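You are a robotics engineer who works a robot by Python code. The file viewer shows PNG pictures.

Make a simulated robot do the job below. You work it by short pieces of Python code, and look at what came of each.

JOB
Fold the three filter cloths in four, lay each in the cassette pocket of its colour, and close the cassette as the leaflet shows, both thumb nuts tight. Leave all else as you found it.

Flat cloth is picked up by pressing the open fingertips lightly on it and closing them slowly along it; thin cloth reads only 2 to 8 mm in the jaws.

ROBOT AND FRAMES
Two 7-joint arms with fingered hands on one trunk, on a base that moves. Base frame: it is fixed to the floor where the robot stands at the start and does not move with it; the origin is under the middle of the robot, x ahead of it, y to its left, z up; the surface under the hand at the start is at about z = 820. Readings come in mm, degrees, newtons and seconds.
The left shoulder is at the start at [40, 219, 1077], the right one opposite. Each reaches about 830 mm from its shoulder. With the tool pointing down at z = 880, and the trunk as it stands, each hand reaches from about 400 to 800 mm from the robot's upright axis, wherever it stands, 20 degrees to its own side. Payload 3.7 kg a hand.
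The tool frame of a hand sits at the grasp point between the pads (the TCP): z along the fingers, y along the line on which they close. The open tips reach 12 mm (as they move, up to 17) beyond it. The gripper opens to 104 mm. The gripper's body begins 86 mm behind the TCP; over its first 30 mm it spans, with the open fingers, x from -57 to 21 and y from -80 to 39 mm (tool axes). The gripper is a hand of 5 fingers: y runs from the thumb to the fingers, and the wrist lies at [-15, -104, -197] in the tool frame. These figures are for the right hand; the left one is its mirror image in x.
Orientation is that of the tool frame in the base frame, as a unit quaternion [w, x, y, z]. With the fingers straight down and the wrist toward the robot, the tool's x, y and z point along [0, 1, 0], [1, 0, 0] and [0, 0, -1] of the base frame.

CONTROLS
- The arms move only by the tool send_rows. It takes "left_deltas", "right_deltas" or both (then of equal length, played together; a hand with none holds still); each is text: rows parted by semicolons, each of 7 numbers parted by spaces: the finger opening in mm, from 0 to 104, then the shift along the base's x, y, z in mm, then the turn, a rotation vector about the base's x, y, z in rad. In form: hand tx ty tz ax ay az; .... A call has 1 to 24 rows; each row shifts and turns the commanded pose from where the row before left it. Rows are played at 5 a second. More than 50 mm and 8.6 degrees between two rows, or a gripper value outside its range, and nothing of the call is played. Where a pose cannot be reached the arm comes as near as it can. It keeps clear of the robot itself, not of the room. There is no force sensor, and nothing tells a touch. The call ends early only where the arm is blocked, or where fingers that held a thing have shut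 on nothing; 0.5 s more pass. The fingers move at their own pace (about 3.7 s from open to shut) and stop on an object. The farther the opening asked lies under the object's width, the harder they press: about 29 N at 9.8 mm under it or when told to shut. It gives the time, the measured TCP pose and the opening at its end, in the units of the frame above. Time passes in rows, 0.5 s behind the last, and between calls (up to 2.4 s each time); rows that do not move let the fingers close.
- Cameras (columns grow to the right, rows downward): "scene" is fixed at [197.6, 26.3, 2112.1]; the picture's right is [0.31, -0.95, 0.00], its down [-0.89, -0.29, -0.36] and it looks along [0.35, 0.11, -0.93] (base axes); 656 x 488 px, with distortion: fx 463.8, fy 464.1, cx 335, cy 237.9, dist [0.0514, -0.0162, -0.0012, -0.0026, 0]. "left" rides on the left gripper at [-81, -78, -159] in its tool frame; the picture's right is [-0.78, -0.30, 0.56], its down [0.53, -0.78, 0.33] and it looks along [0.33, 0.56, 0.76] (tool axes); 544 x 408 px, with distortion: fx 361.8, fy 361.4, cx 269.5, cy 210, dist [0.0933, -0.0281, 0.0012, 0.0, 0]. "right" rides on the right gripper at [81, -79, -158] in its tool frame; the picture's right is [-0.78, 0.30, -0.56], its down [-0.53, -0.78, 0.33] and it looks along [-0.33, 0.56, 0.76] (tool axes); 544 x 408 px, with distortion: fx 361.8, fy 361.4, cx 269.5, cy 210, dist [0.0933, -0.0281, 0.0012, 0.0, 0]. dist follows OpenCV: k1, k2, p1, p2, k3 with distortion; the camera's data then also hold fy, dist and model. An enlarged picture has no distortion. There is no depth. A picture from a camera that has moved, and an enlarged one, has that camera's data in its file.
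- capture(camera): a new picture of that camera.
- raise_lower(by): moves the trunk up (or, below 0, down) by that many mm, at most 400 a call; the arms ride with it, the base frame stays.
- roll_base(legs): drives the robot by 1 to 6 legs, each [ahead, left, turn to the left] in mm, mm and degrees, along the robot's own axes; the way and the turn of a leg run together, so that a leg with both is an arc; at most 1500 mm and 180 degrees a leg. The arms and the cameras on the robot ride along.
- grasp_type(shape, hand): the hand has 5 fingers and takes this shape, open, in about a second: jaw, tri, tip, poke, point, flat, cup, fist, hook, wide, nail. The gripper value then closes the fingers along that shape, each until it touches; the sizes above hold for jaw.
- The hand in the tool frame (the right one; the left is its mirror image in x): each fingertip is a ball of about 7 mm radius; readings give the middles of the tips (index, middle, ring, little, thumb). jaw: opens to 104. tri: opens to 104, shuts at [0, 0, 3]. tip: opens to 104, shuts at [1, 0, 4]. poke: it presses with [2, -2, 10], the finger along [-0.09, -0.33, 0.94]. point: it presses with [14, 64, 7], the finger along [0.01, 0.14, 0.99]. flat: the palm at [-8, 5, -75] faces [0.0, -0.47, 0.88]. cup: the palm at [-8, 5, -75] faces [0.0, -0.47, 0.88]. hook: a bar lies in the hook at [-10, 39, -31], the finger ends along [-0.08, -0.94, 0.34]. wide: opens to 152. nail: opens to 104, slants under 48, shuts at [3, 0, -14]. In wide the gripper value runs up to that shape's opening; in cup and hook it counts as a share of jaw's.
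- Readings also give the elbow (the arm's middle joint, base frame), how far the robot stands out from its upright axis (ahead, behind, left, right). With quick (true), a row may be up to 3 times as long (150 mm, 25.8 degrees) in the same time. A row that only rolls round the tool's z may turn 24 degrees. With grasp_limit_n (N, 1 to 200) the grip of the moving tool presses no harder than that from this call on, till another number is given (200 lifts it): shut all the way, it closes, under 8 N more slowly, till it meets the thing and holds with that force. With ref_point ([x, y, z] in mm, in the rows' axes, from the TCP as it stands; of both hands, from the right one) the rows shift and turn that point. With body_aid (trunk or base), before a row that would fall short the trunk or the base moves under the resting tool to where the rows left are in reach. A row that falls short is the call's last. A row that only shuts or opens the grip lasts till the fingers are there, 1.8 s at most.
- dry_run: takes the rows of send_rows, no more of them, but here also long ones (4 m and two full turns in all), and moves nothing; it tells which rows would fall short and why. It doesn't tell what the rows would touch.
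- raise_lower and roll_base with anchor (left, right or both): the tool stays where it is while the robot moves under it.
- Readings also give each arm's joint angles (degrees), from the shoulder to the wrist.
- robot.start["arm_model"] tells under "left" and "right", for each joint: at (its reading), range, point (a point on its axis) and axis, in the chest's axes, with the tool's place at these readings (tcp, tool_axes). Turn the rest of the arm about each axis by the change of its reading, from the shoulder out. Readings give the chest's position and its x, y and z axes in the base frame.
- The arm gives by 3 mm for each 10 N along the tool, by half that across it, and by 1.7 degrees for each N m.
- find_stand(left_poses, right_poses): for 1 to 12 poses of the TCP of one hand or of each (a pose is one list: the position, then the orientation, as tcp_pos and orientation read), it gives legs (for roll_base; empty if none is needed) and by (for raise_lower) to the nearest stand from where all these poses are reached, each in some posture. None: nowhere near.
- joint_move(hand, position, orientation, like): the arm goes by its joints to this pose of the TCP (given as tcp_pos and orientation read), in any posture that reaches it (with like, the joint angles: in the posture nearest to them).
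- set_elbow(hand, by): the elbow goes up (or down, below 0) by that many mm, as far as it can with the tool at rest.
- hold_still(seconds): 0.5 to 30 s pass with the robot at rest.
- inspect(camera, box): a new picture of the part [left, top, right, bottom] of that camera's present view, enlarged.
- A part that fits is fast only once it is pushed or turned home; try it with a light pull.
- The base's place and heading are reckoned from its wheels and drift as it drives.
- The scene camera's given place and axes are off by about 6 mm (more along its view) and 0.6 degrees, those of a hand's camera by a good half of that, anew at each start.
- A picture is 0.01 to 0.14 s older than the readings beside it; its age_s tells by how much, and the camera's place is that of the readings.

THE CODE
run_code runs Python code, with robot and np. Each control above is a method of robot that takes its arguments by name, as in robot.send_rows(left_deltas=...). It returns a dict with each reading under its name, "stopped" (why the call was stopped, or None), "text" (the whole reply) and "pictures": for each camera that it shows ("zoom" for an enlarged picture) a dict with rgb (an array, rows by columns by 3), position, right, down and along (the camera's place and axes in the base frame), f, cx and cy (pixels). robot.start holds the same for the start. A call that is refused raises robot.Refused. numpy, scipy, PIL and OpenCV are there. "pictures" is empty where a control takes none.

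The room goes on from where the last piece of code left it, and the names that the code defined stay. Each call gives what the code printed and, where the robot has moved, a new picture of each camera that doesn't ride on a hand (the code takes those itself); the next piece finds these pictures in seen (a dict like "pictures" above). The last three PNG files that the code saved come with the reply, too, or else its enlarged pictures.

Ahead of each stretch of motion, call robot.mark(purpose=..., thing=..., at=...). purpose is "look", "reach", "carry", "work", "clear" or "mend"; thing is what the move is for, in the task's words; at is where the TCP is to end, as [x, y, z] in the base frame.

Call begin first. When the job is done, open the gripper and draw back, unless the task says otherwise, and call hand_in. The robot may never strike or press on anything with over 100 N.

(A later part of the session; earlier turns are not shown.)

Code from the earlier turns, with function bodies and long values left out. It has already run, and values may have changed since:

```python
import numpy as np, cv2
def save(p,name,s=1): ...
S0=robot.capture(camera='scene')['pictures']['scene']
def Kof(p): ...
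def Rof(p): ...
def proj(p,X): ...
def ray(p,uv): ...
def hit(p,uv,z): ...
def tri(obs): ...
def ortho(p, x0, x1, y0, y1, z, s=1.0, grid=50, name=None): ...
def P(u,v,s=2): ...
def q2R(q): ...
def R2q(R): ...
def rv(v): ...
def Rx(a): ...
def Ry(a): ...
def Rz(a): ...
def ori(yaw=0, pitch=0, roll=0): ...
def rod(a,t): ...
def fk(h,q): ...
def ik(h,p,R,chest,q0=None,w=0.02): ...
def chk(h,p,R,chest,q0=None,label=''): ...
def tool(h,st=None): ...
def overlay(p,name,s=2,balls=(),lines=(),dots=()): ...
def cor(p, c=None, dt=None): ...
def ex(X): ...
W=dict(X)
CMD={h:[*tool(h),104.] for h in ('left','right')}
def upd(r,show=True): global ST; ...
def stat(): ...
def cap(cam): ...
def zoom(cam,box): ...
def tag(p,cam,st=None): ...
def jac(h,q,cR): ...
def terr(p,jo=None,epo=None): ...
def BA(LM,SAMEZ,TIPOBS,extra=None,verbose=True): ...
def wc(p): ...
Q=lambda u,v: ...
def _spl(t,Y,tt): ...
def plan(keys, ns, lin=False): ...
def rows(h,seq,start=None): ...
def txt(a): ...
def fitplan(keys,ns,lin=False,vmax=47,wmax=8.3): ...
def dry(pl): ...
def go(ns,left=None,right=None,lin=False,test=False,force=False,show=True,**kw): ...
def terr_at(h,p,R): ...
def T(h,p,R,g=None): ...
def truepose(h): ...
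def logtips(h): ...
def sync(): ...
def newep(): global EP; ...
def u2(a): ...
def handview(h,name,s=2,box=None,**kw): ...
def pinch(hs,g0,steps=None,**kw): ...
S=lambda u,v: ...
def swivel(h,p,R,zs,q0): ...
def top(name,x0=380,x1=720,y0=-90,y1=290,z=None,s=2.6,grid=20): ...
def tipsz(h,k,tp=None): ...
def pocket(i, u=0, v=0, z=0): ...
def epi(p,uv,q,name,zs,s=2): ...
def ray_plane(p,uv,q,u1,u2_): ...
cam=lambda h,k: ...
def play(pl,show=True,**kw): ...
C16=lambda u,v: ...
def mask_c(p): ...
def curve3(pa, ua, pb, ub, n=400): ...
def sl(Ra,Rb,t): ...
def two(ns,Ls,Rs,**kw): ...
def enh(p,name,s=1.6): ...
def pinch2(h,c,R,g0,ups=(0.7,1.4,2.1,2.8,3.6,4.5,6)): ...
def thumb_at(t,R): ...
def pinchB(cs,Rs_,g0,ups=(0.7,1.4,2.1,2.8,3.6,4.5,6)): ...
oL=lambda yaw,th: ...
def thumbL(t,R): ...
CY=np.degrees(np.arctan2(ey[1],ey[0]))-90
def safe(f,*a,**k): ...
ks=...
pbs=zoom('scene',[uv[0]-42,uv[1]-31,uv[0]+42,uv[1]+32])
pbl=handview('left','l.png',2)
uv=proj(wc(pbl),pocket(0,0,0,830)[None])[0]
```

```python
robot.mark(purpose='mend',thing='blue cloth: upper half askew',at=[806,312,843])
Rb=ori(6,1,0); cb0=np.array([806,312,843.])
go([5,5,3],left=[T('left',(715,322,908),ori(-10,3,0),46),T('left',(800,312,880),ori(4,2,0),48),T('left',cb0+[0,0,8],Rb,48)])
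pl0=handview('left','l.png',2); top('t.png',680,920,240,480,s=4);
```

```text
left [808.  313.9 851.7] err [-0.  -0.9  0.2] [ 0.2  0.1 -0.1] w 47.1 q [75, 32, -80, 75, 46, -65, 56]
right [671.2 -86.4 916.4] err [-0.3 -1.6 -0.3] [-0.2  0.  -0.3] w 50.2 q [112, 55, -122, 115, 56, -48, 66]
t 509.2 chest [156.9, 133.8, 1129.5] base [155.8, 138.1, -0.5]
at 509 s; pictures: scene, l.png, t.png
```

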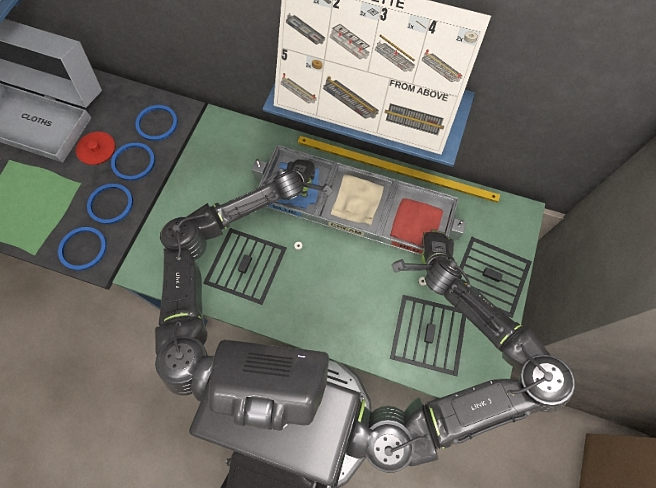

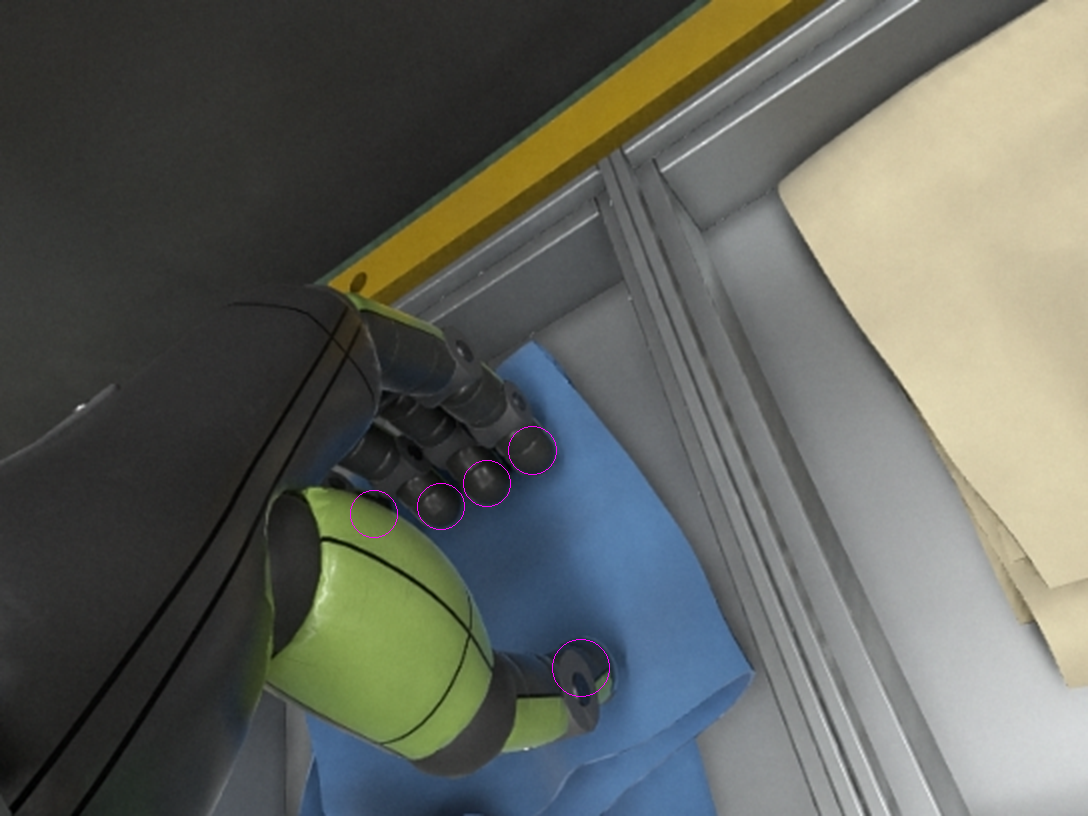

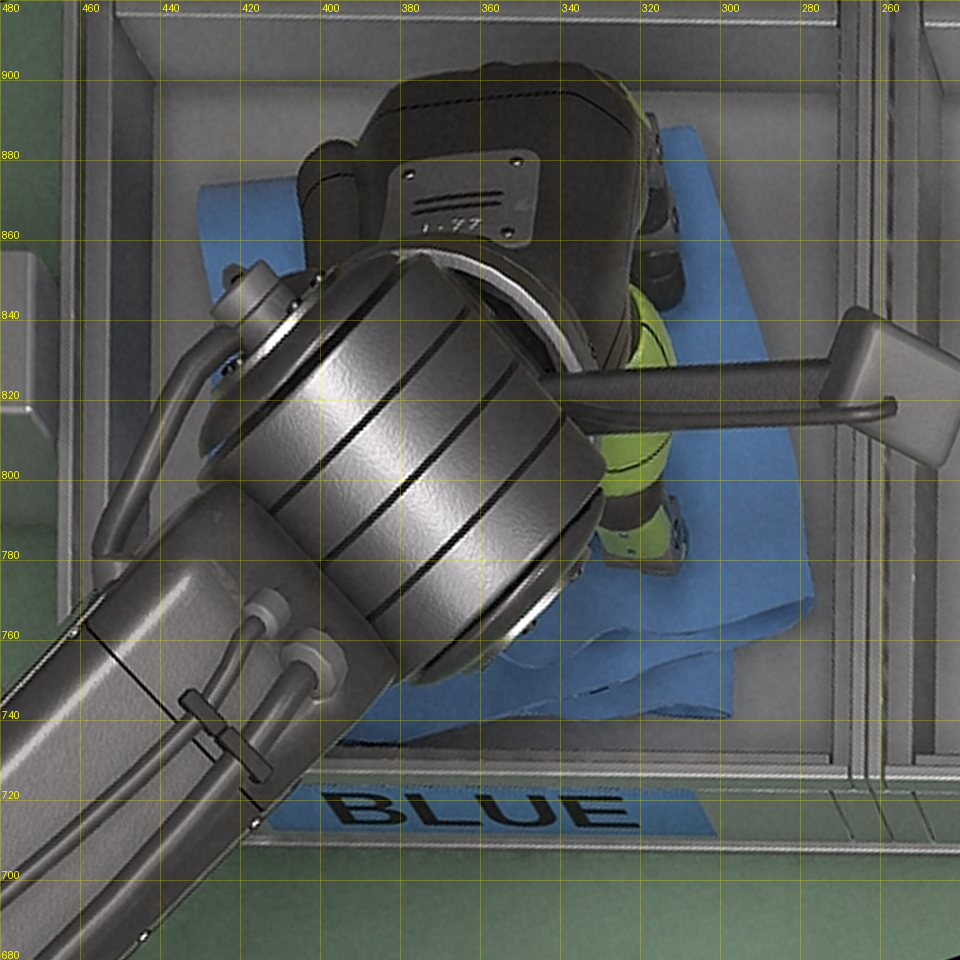

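```python
go([3],left=[T('left',cb0,Rb,48)]); logtips('left')
piv=np.array([880,414,0.])
def rot_about(p,a): 
    q=piv+Rz(a)@(np.array(p,float)-piv); return q
ez=tool('left')[0][2]-CMD['left'][0][2]; print('ez',ez)
if ez<1.0:
    cb0[2]-=2; go([2],left=[T('left',cb0,Rb,48)]); logtips('left'); ez=tool('left')[0][2]-CMD['left'][0][2]; print('ez',ez)
robot.mark(purpose='mend',thing='blue cloth: upper half askew',at=[788,328,842])
go([4],left=[T('left',rot_about(cb0,-4.5),ori(6-4.5,1,0),48)]); logtips('left')
pl0=handview('left','l.png',2); top('t.png',680,920,240,480,s=4);
```

```text
left [808.3 313.9 844.2] err [ 0.3 -0.9  0.7] [ 0.1  0.1 -0.1] w 47.1 q [74, 32, -81, 74, 46, -64, 57]
right [671.2 -86.4 916.4] err [-0.3 -1.6 -0.3] [-0.2  0.  -0.3] w 50.2 q [112, 55, -122, 115, 56, -48, 66]
t 510.4 chest [156.9, 133.8, 1129.5] base [155.8, 138.1, -0.5]
left jaw 47.1 [[-6.8, 31.1, 3.8], [11.1, 30.5, 4.2], [26.8, 30.7, 0.8], [41.9, 33.2, -11.8], [0.1, -31.0, 2.4]]
ez 0.6777151331604045
left [807.9 314.2 842.4] err [-0.1 -0.6  0.9] [ 0.1  0.1 -0.1] w 47.1 q [74, 32, -81, 74, 46, -64, 57]
right [671.2 -86.4 916.4] err [-0.3 -1.6 -0.3] [-0.2  0.  -0.3] w 50.2 q [112, 55, -122, 115, 56, -48, 66]
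t 511.0 chest [156.9, 133.8, 1129.5] base [155.8, 138.1, -0.5]
left jaw 47.1 [[-6.8, 31.1, 3.8], [11.1, 30.5, 4.2], [26.8, 30.7, 0.8], [41.9, 33.2, -11.8], [0.1, -31.0, 2.4]]
ez 0.8799143799756166
left [800.9 319.9 842.3] err [ 0.6 -1.   0.8] [0.3 0.4 0. ] w 46.2 q [75, 34, -82, 77, 48, -61, 53]
right [671.2 -86.4 916.4] err [-0.3 -1.6 -0.3] [-0.2  0.  -0.3] w 50.2 q [112, 55, -122, 115, 56, -48, 66]
t 512.3 chest [156.9, 133.8, 1129.0] base [155.9, 138.1, -0.5]
left jaw 46.2 [[-6.8, 31.1, 3.8], [11.1, 30.5, 4.2], [26.8, 30.7, 0.8], [41.9, 33.2, -11.8], [0.1, -31.0, 2.4]]
at 512 s; pictures: scene, l.png, t.png
```

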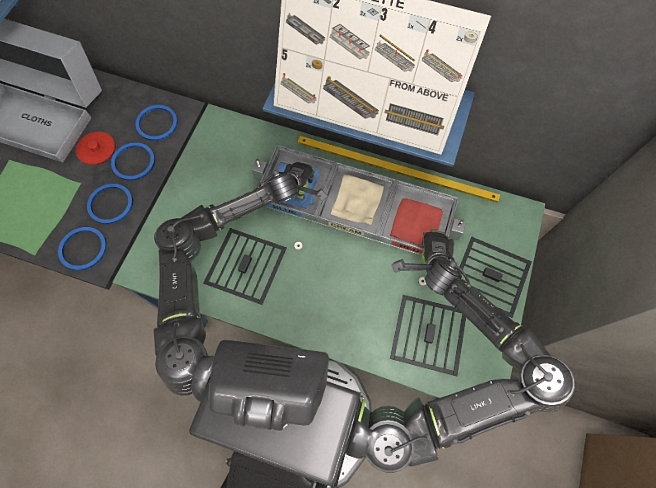

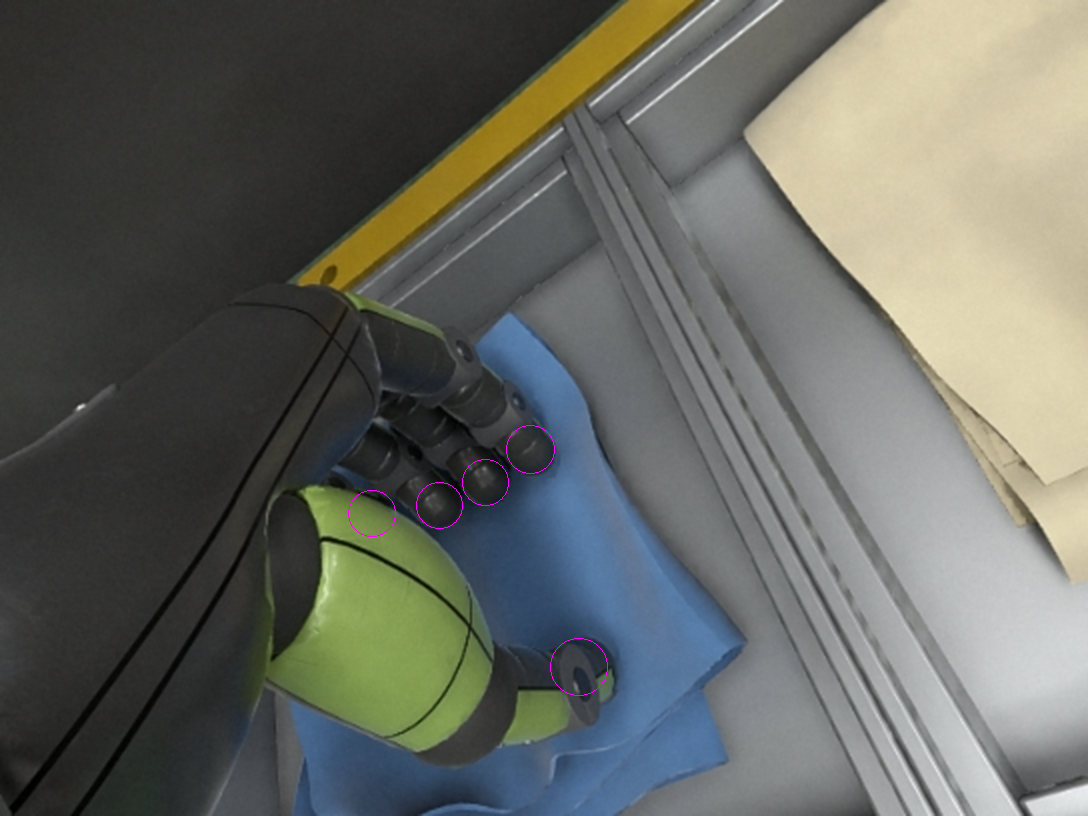

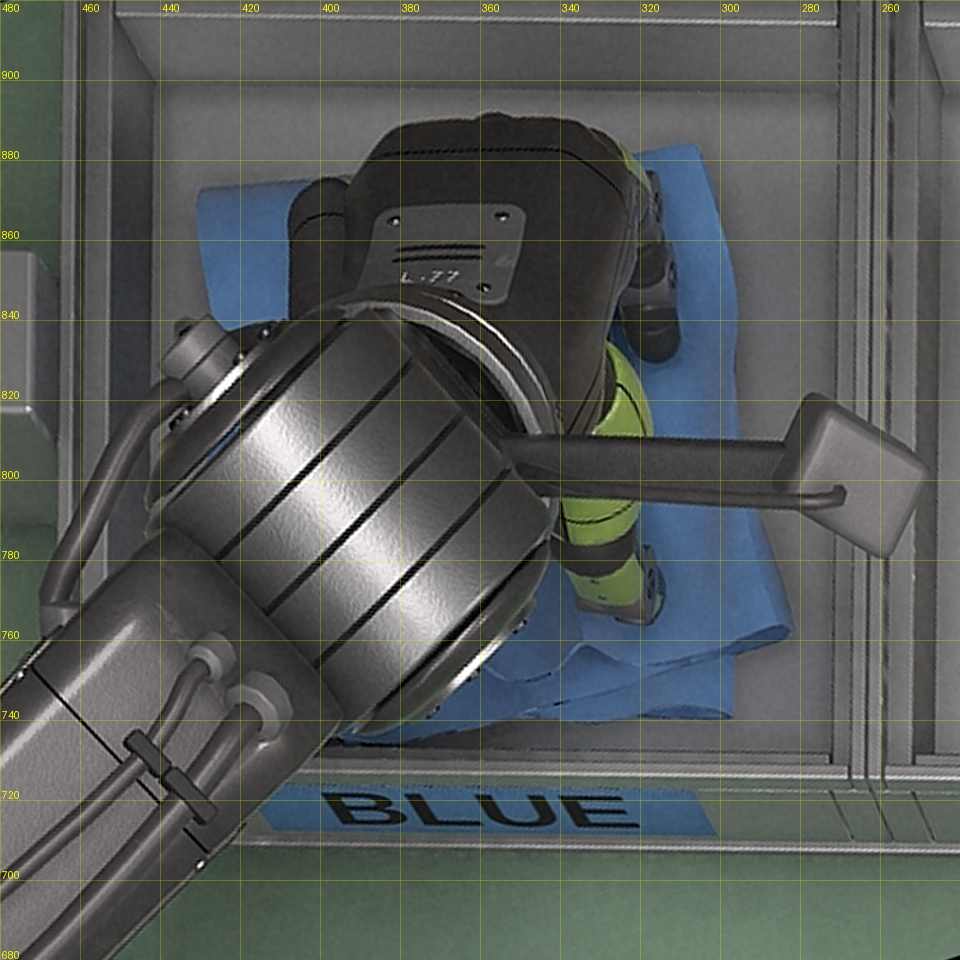

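```python
go([7],left=[T('left',rot_about(cb0,-12.5),ori(6-12.5,1,0),48)]); logtips('left')
pl0=handview('left','l.png',2); top('t.png',680,920,240,480,s=4);
```

```text
left [788.1 332.8 842.6] err [ 0.4 -0.4  1.1] [0.3 0.3 0.1] w 47.1 q [74, 39, -81, 80, 53, -57, 43]
right [671.1 -86.4 916.4] err [-0.4 -1.6 -0.3] [-0.2  0.  -0.3] w 50.2 q [112, 55, -122, 115, 56, -48, 66]
t 514.1 chest [156.7, 133.8, 1129.0] base [155.8, 138.1, -0.5]
left jaw 47.1 [[-6.8, 31.1, 3.8], [11.1, 30.5, 4.2], [26.8, 30.7, 0.8], [41.9, 33.2, -11.8], [0.5, -31.4, 2.6]]
at 514 s; pictures: scene, l.png, t.png
```

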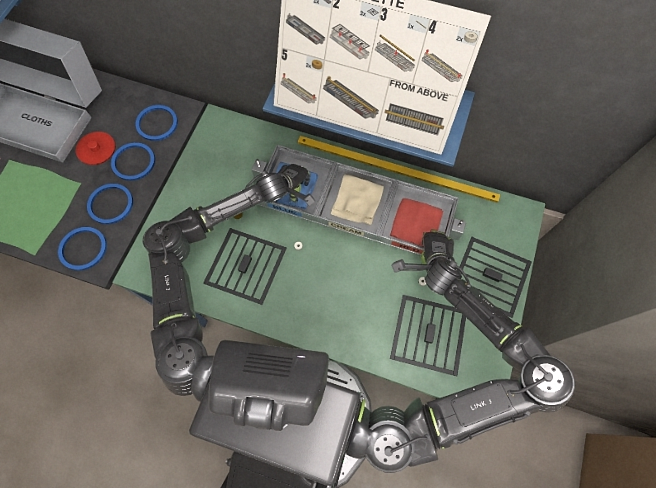

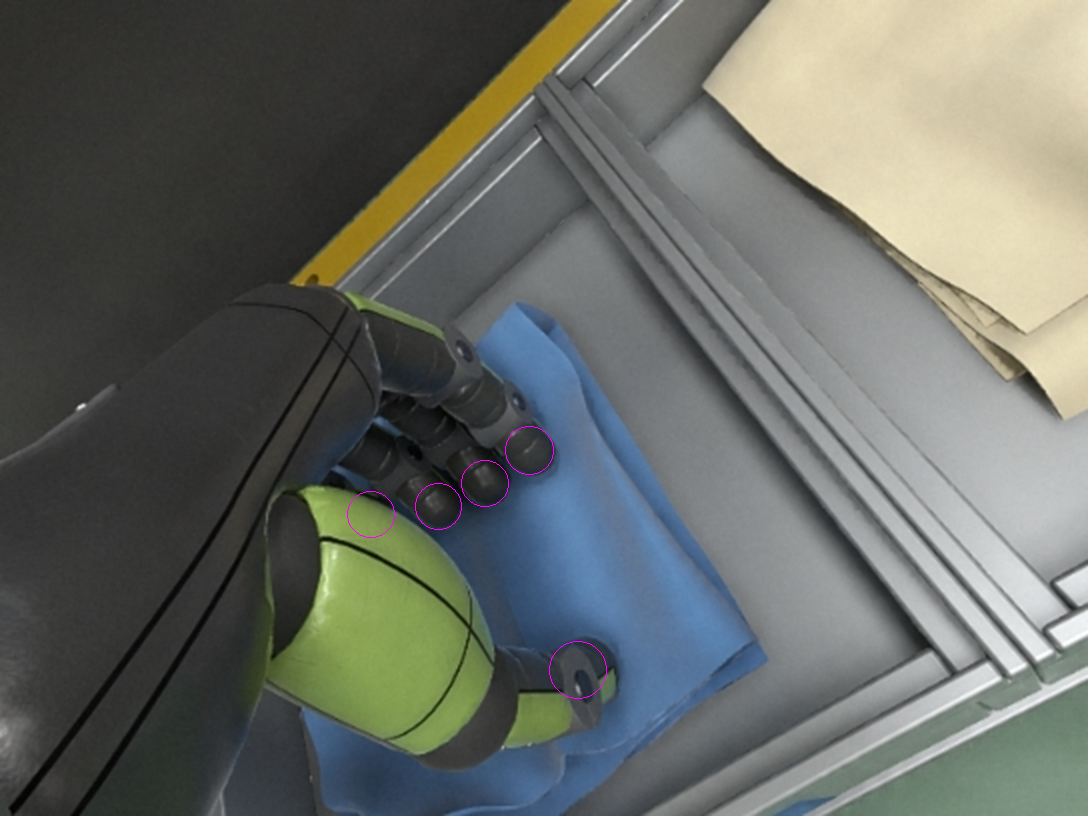

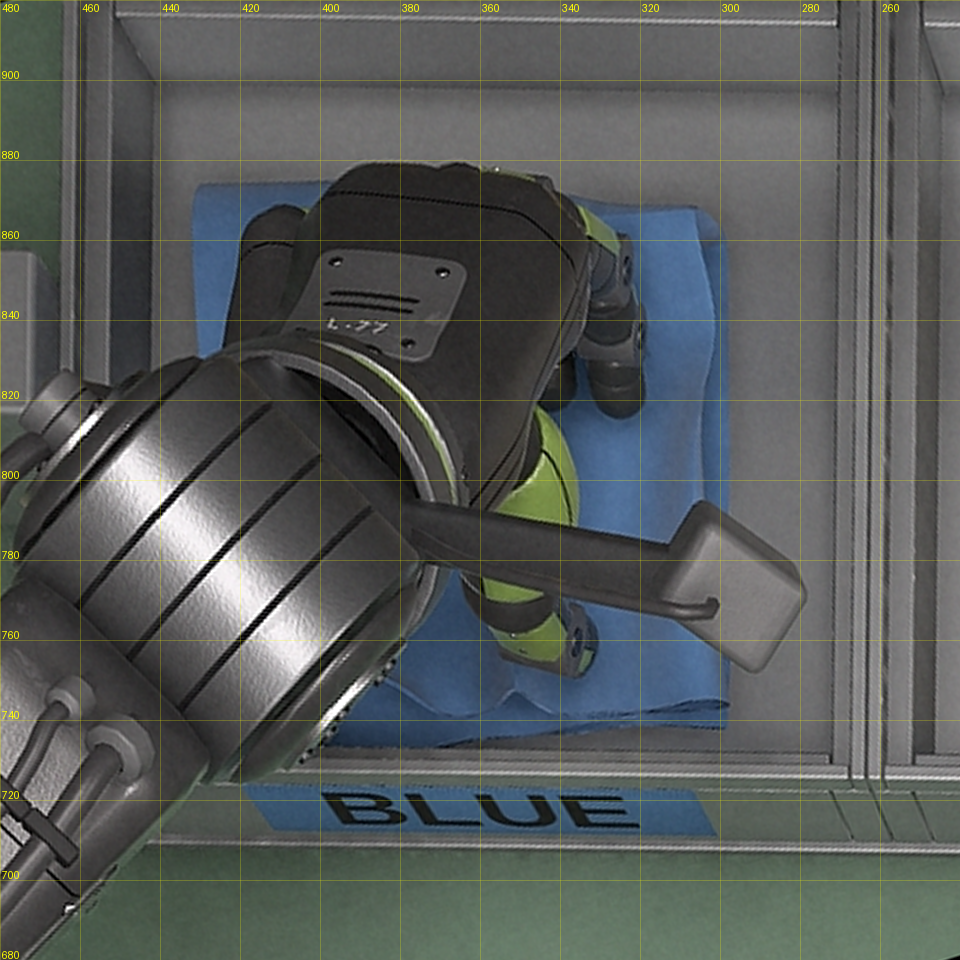

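```python
robot.mark(purpose='reach',thing='cream cloth: upper half short',at=[825,140,850])
p1=rot_about(cb0,-12.5)
go([3,4,4],left=[T('left',p1+[0,0,32],ori(-6,2,0),48),T('left',(800,245,893),ori(-4,3,0),48),T('left',(820,145,880),ori(CY,2,0),48)])
uv=proj(wc(S0),pocket(0,0,0,830)[None])[0]
pbs=zoom('scene',[uv[0]-42,uv[1]-31,uv[0]+42,uv[1]+32]); save(pbs,'bs.png',2)
pl0=handview('left','l.png',2); top('t.png',680,920,40,480,s=3);
```

```text
left [823.6 146.6 880.9] err [ 0.9 -1.   0.5] [ 0.4  0.1 -0.2] w 47.1 q [80, 8, -82, 59, 46, -67, 57]
right [671.1 -86.6 916.2] err [-0.4 -1.8 -0.5] [-0.   0.  -0.3] w 50.2 q [112, 55, -122, 115, 56, -49, 67]
t 516.8 chest [157.2, 132.4, 1129.1] base [155.8, 138.1, -0.5]
at 517 s; pictures: scene, bs.png, l.png, t.png
```

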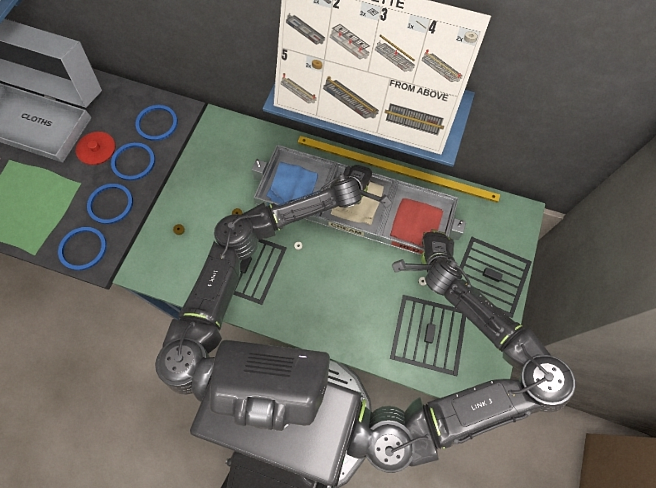

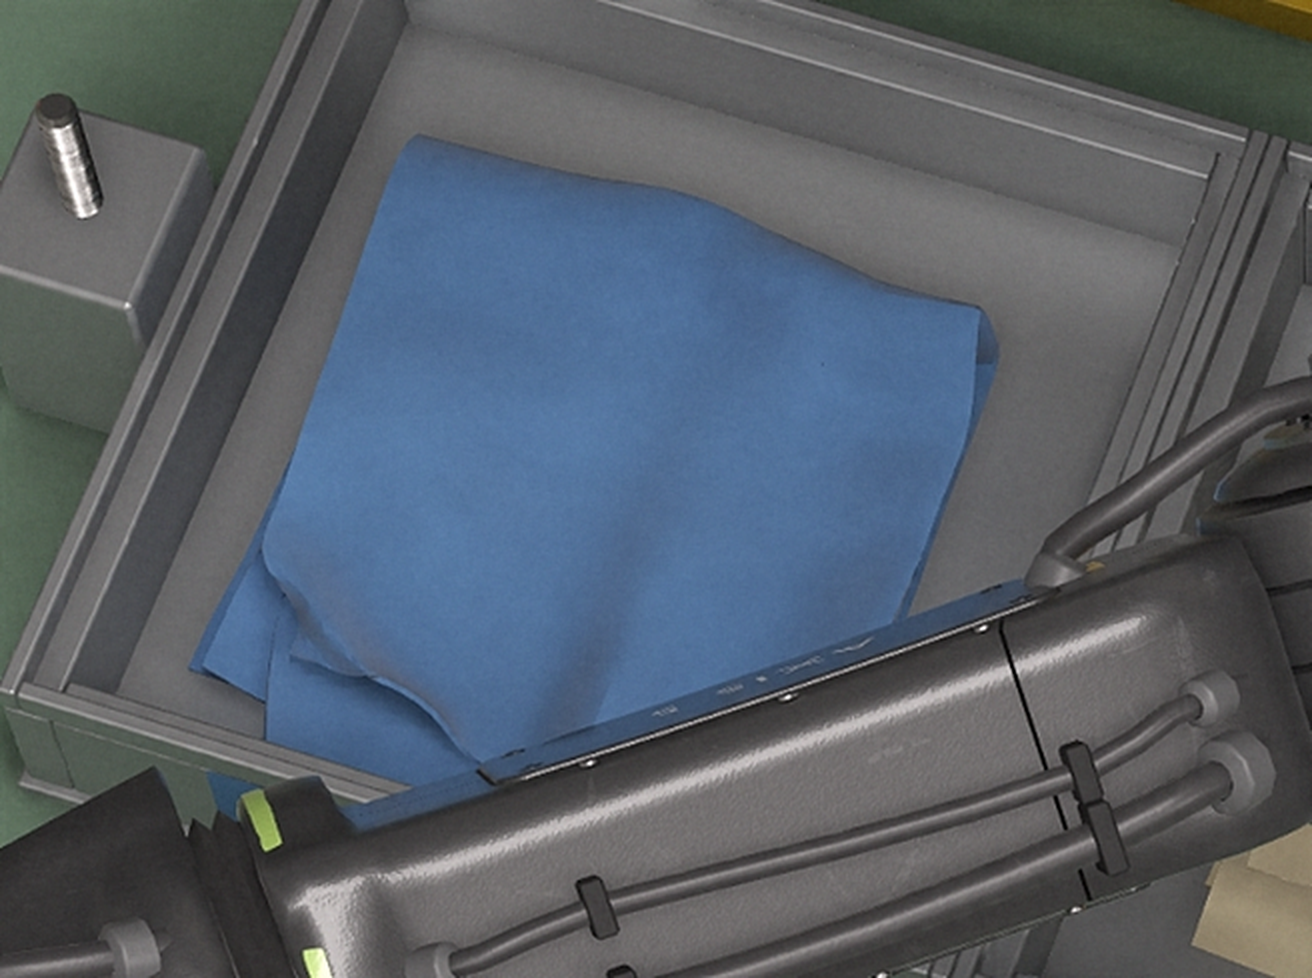

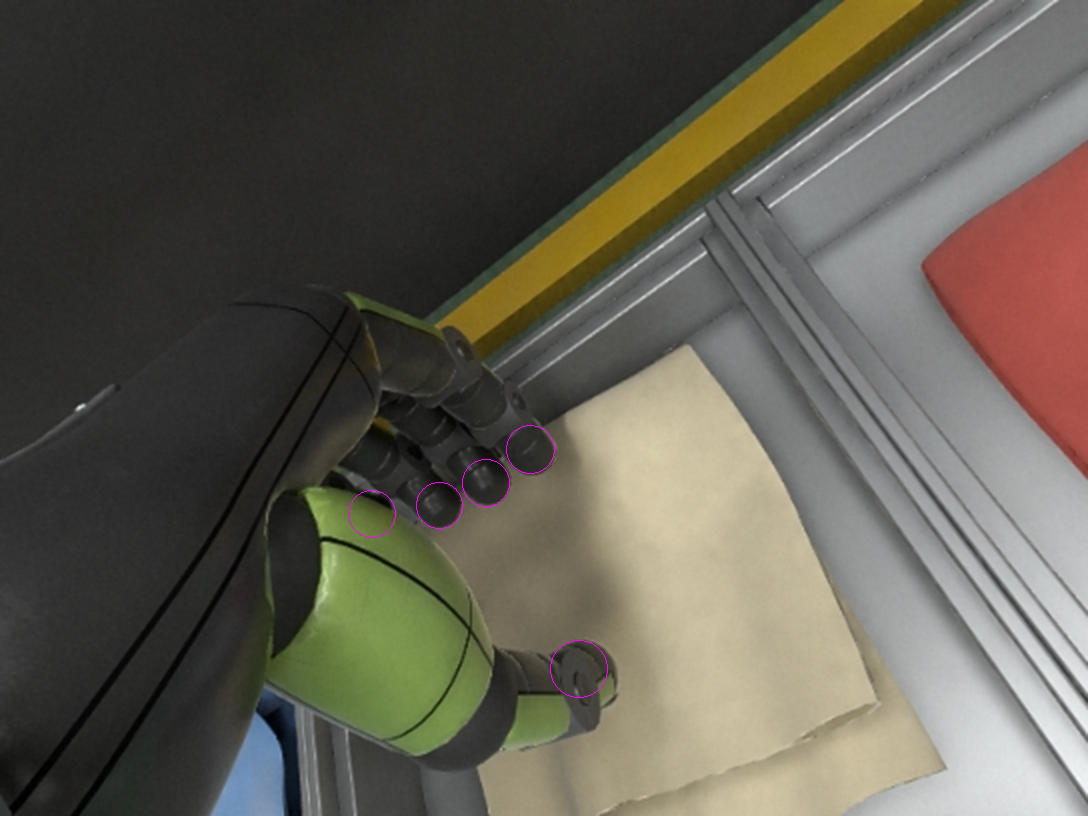

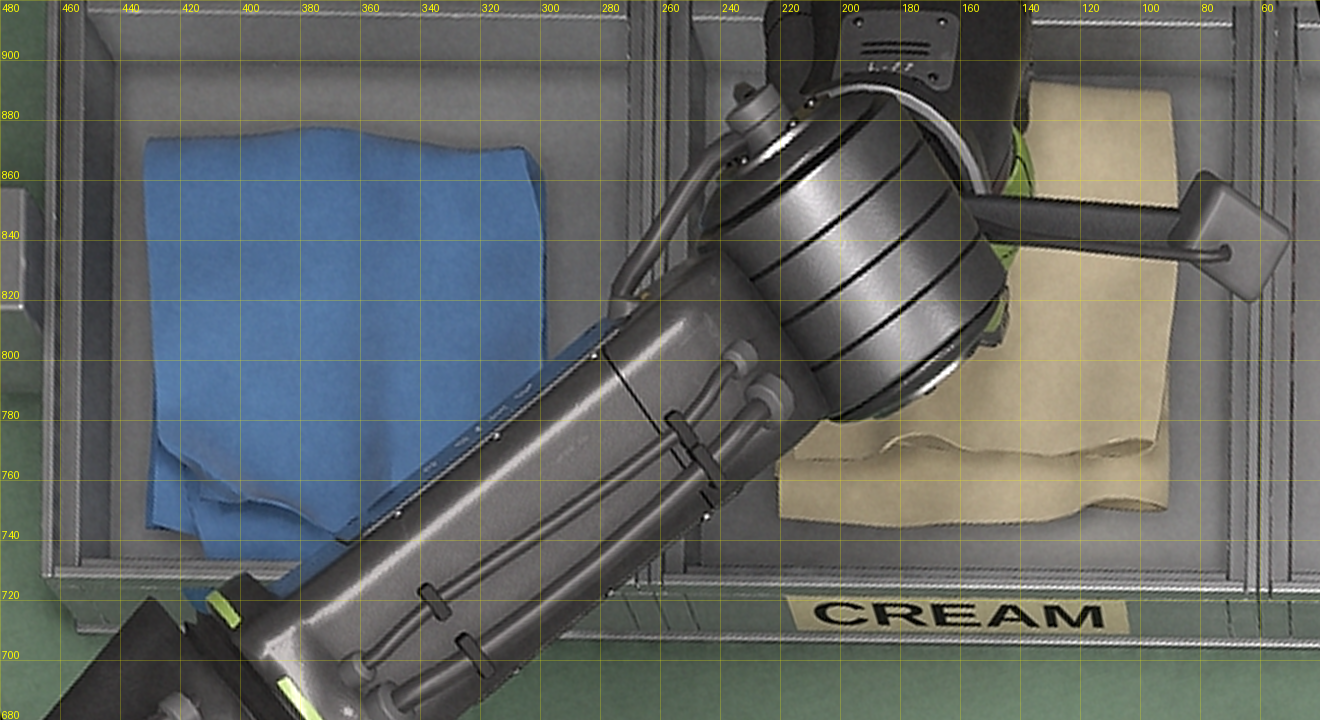

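```python
robot.mark(purpose='mend',thing='cream cloth: upper half short',at=[799,141,841])
Rc=ori(CY,1,0)
go([3,3,6],left=[T('left',(819,140,850),Rc,48),T('left',(818,139,841),Rc,48),T('left',(799,140,841),Rc,48)])
pl0=handview('left','l.png',2); top('t.png',680,920,40,280,s=4);
```

```text
left [802.6 141.6 841.9] err [ 0.9 -1.   0.6] [ 0.2  0.1 -0.2] w 47.7 q [76, 9, -83, 63, 43, -66, 61]
right [671.1 -86.6 916.1] err [-0.4 -1.8 -0.6] [-0.   0.  -0.3] w 50.2 q [112, 55, -122, 115, 56, -48, 66]
t 519.6 chest [157.0, 132.6, 1129.1] base [155.8, 138.1, -0.5]
at 520 s; pictures: scene, l.png, t.png
```

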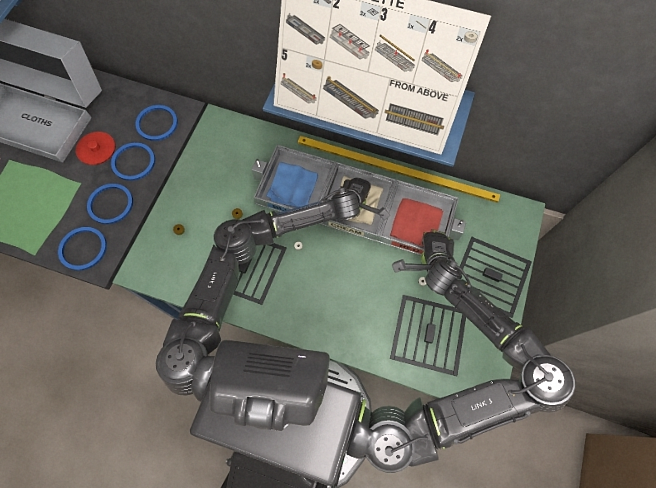

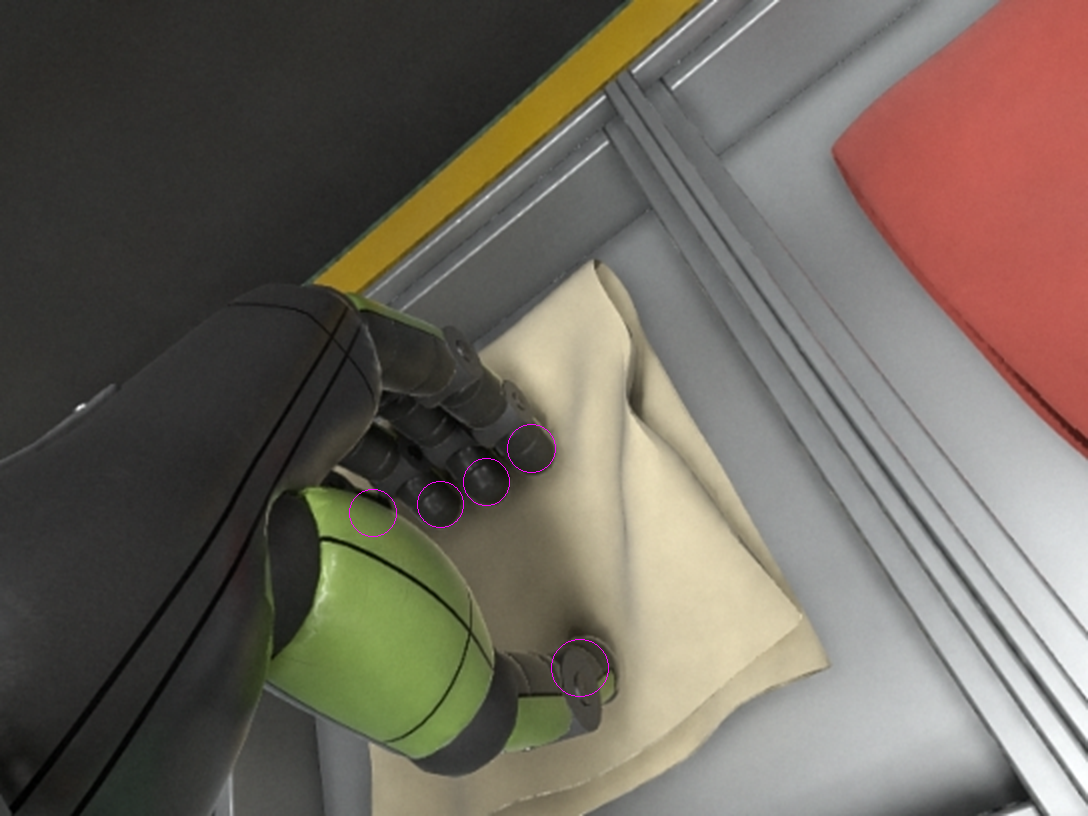

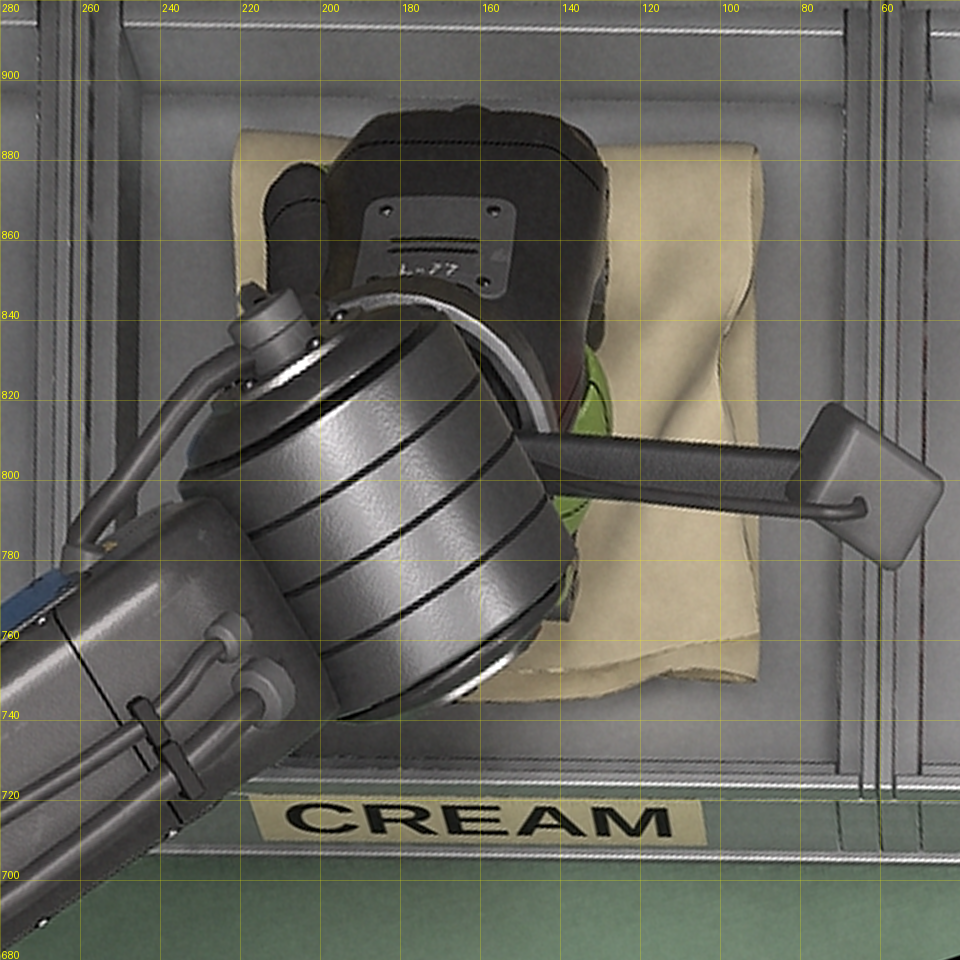

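```python
robot.mark(purpose='clear',thing='cream cloth',at=[640,300,915])
go([3,4,5],left=[T('left',(799,141,876),ori(CY,2,0),48),T('left',(735,190,903),ori(-2,3,0),54),T('left',(630,300,915),ori(-4,3,0),64)])
uv=proj(wc(S0),pocket(0,0,0,830)[None])[0]
pbs=zoom('scene',[uv[0]-42,uv[1]-31,uv[0]+42,uv[1]+32]); save(pbs,'bs.png',2)
pl0=handview('left','l.png',2); top('t.png',680,920,-160,480,s=2.2);
```

```text
left [632.9 301.7 916.4] err [ 0.5 -0.   0.7] [ 0.3 -0.2 -0.1] w 63.9 q [78, 53, -81, 124, 47, -79, 69]
right [671.5 -86.  916.3] err [ 0.  -1.2 -0.4] [-0.2  0.  -0.3] w 50.2 q [112, 55, -122, 115, 56, -48, 66]
t 522.7 chest [156.2, 133.8, 1128.4] base [155.8, 138.1, -0.5]
at 523 s; pictures: scene, bs.png, l.png, t.png
```

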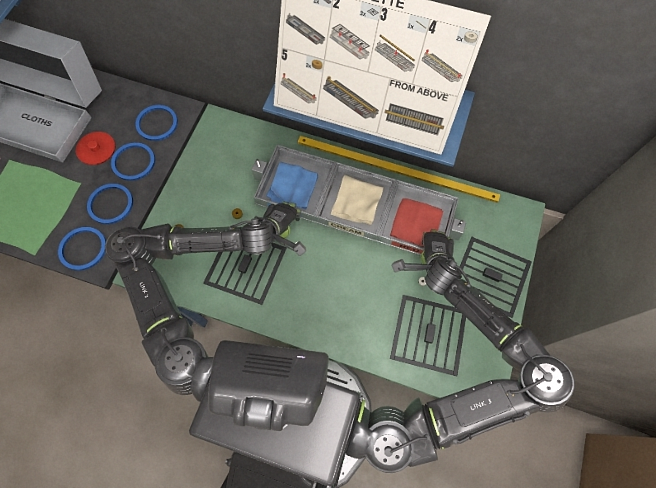

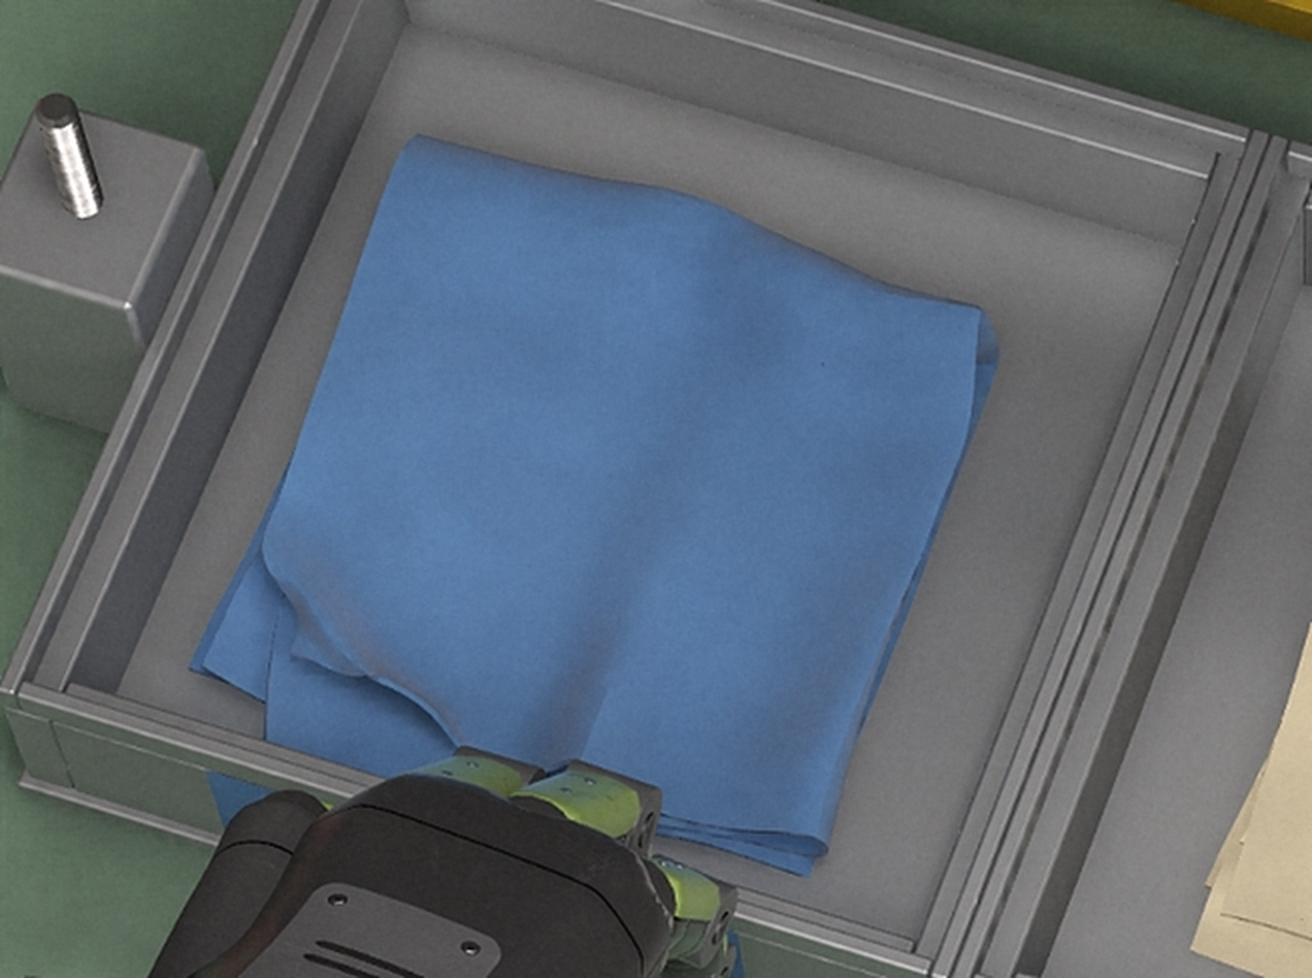

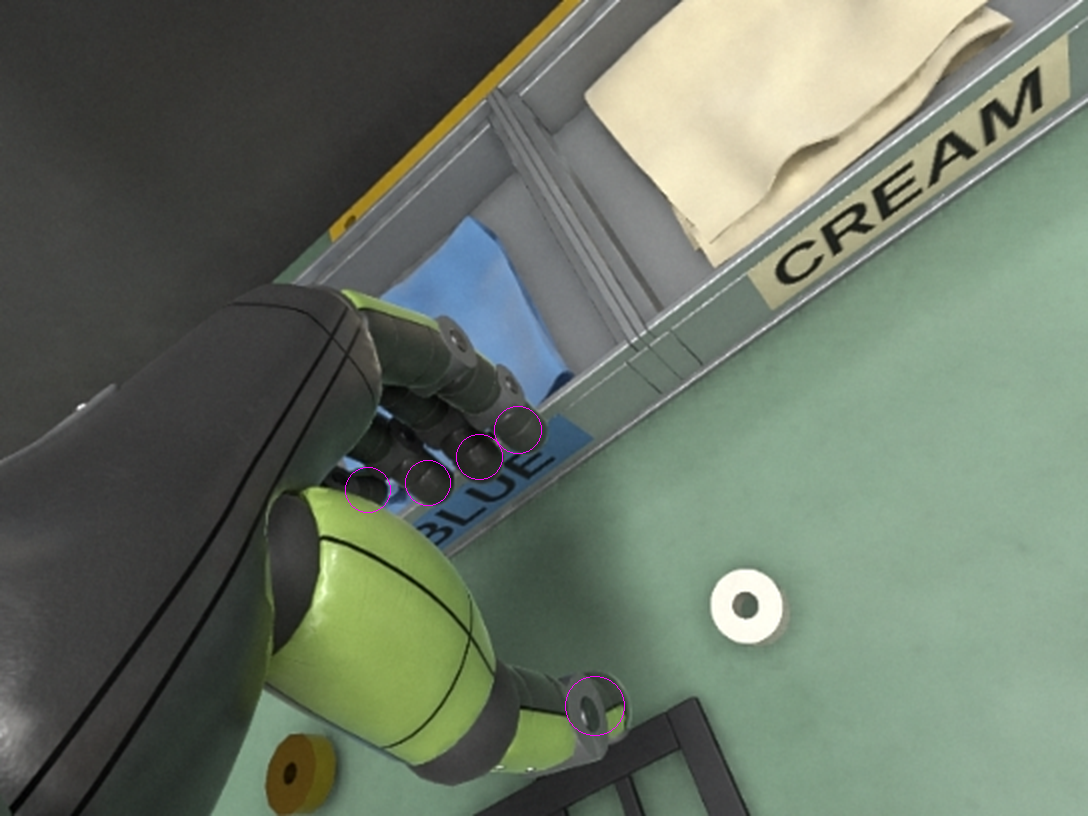

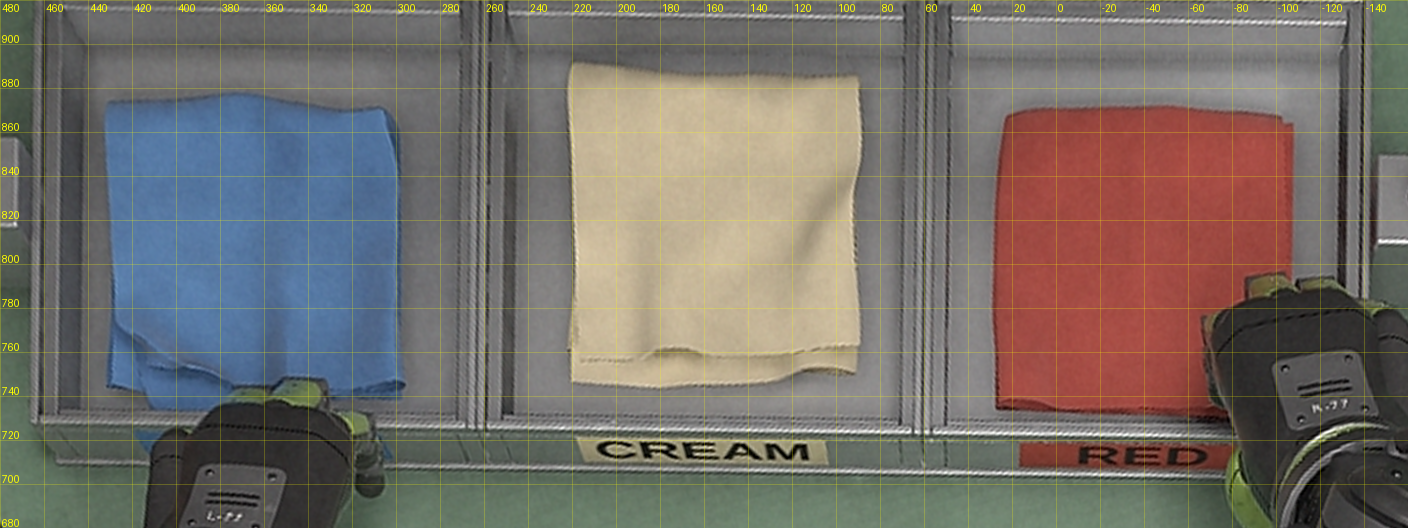

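```python
def szoom(X,hw=40,name=None,s=1.6,**kw):
    uv=proj(wc(S0),np.array(X,float)[None])[0]; p=zoom('scene',[uv[0]-hw,uv[1]-hw*.745,uv[0]+hw,uv[1]+hw*.745])
    if name: overlay(wc(p),name,s=s,**kw)
    return p
def sq(c,yaw,a,b,z):
    R=Rz(yaw); return [np.array([c[0],c[1],0])+R@np.array([u*a/2,v*b/2,0])+[0,0,z] for u,v in ((1,1),(1,-1),(-1,-1),(-1,1),(1,1))]
g1=((W['g1nr']+W['g1fl'])/2)[:2]
pg1=szoom([512,406,825],56,'g1.png',2,lines=[sq(g1,-2.1,184.6,184.6,820.1),sq(g1,-2.1,50,20,840.5)])
pg3=szoom([485,-155,825],56,'g3.png',2)
pg2=szoom([697,-290,825],56,'g2.png',2)
```

```text
at 523 s; pictures: g1.png, g3.png, g2.png
```

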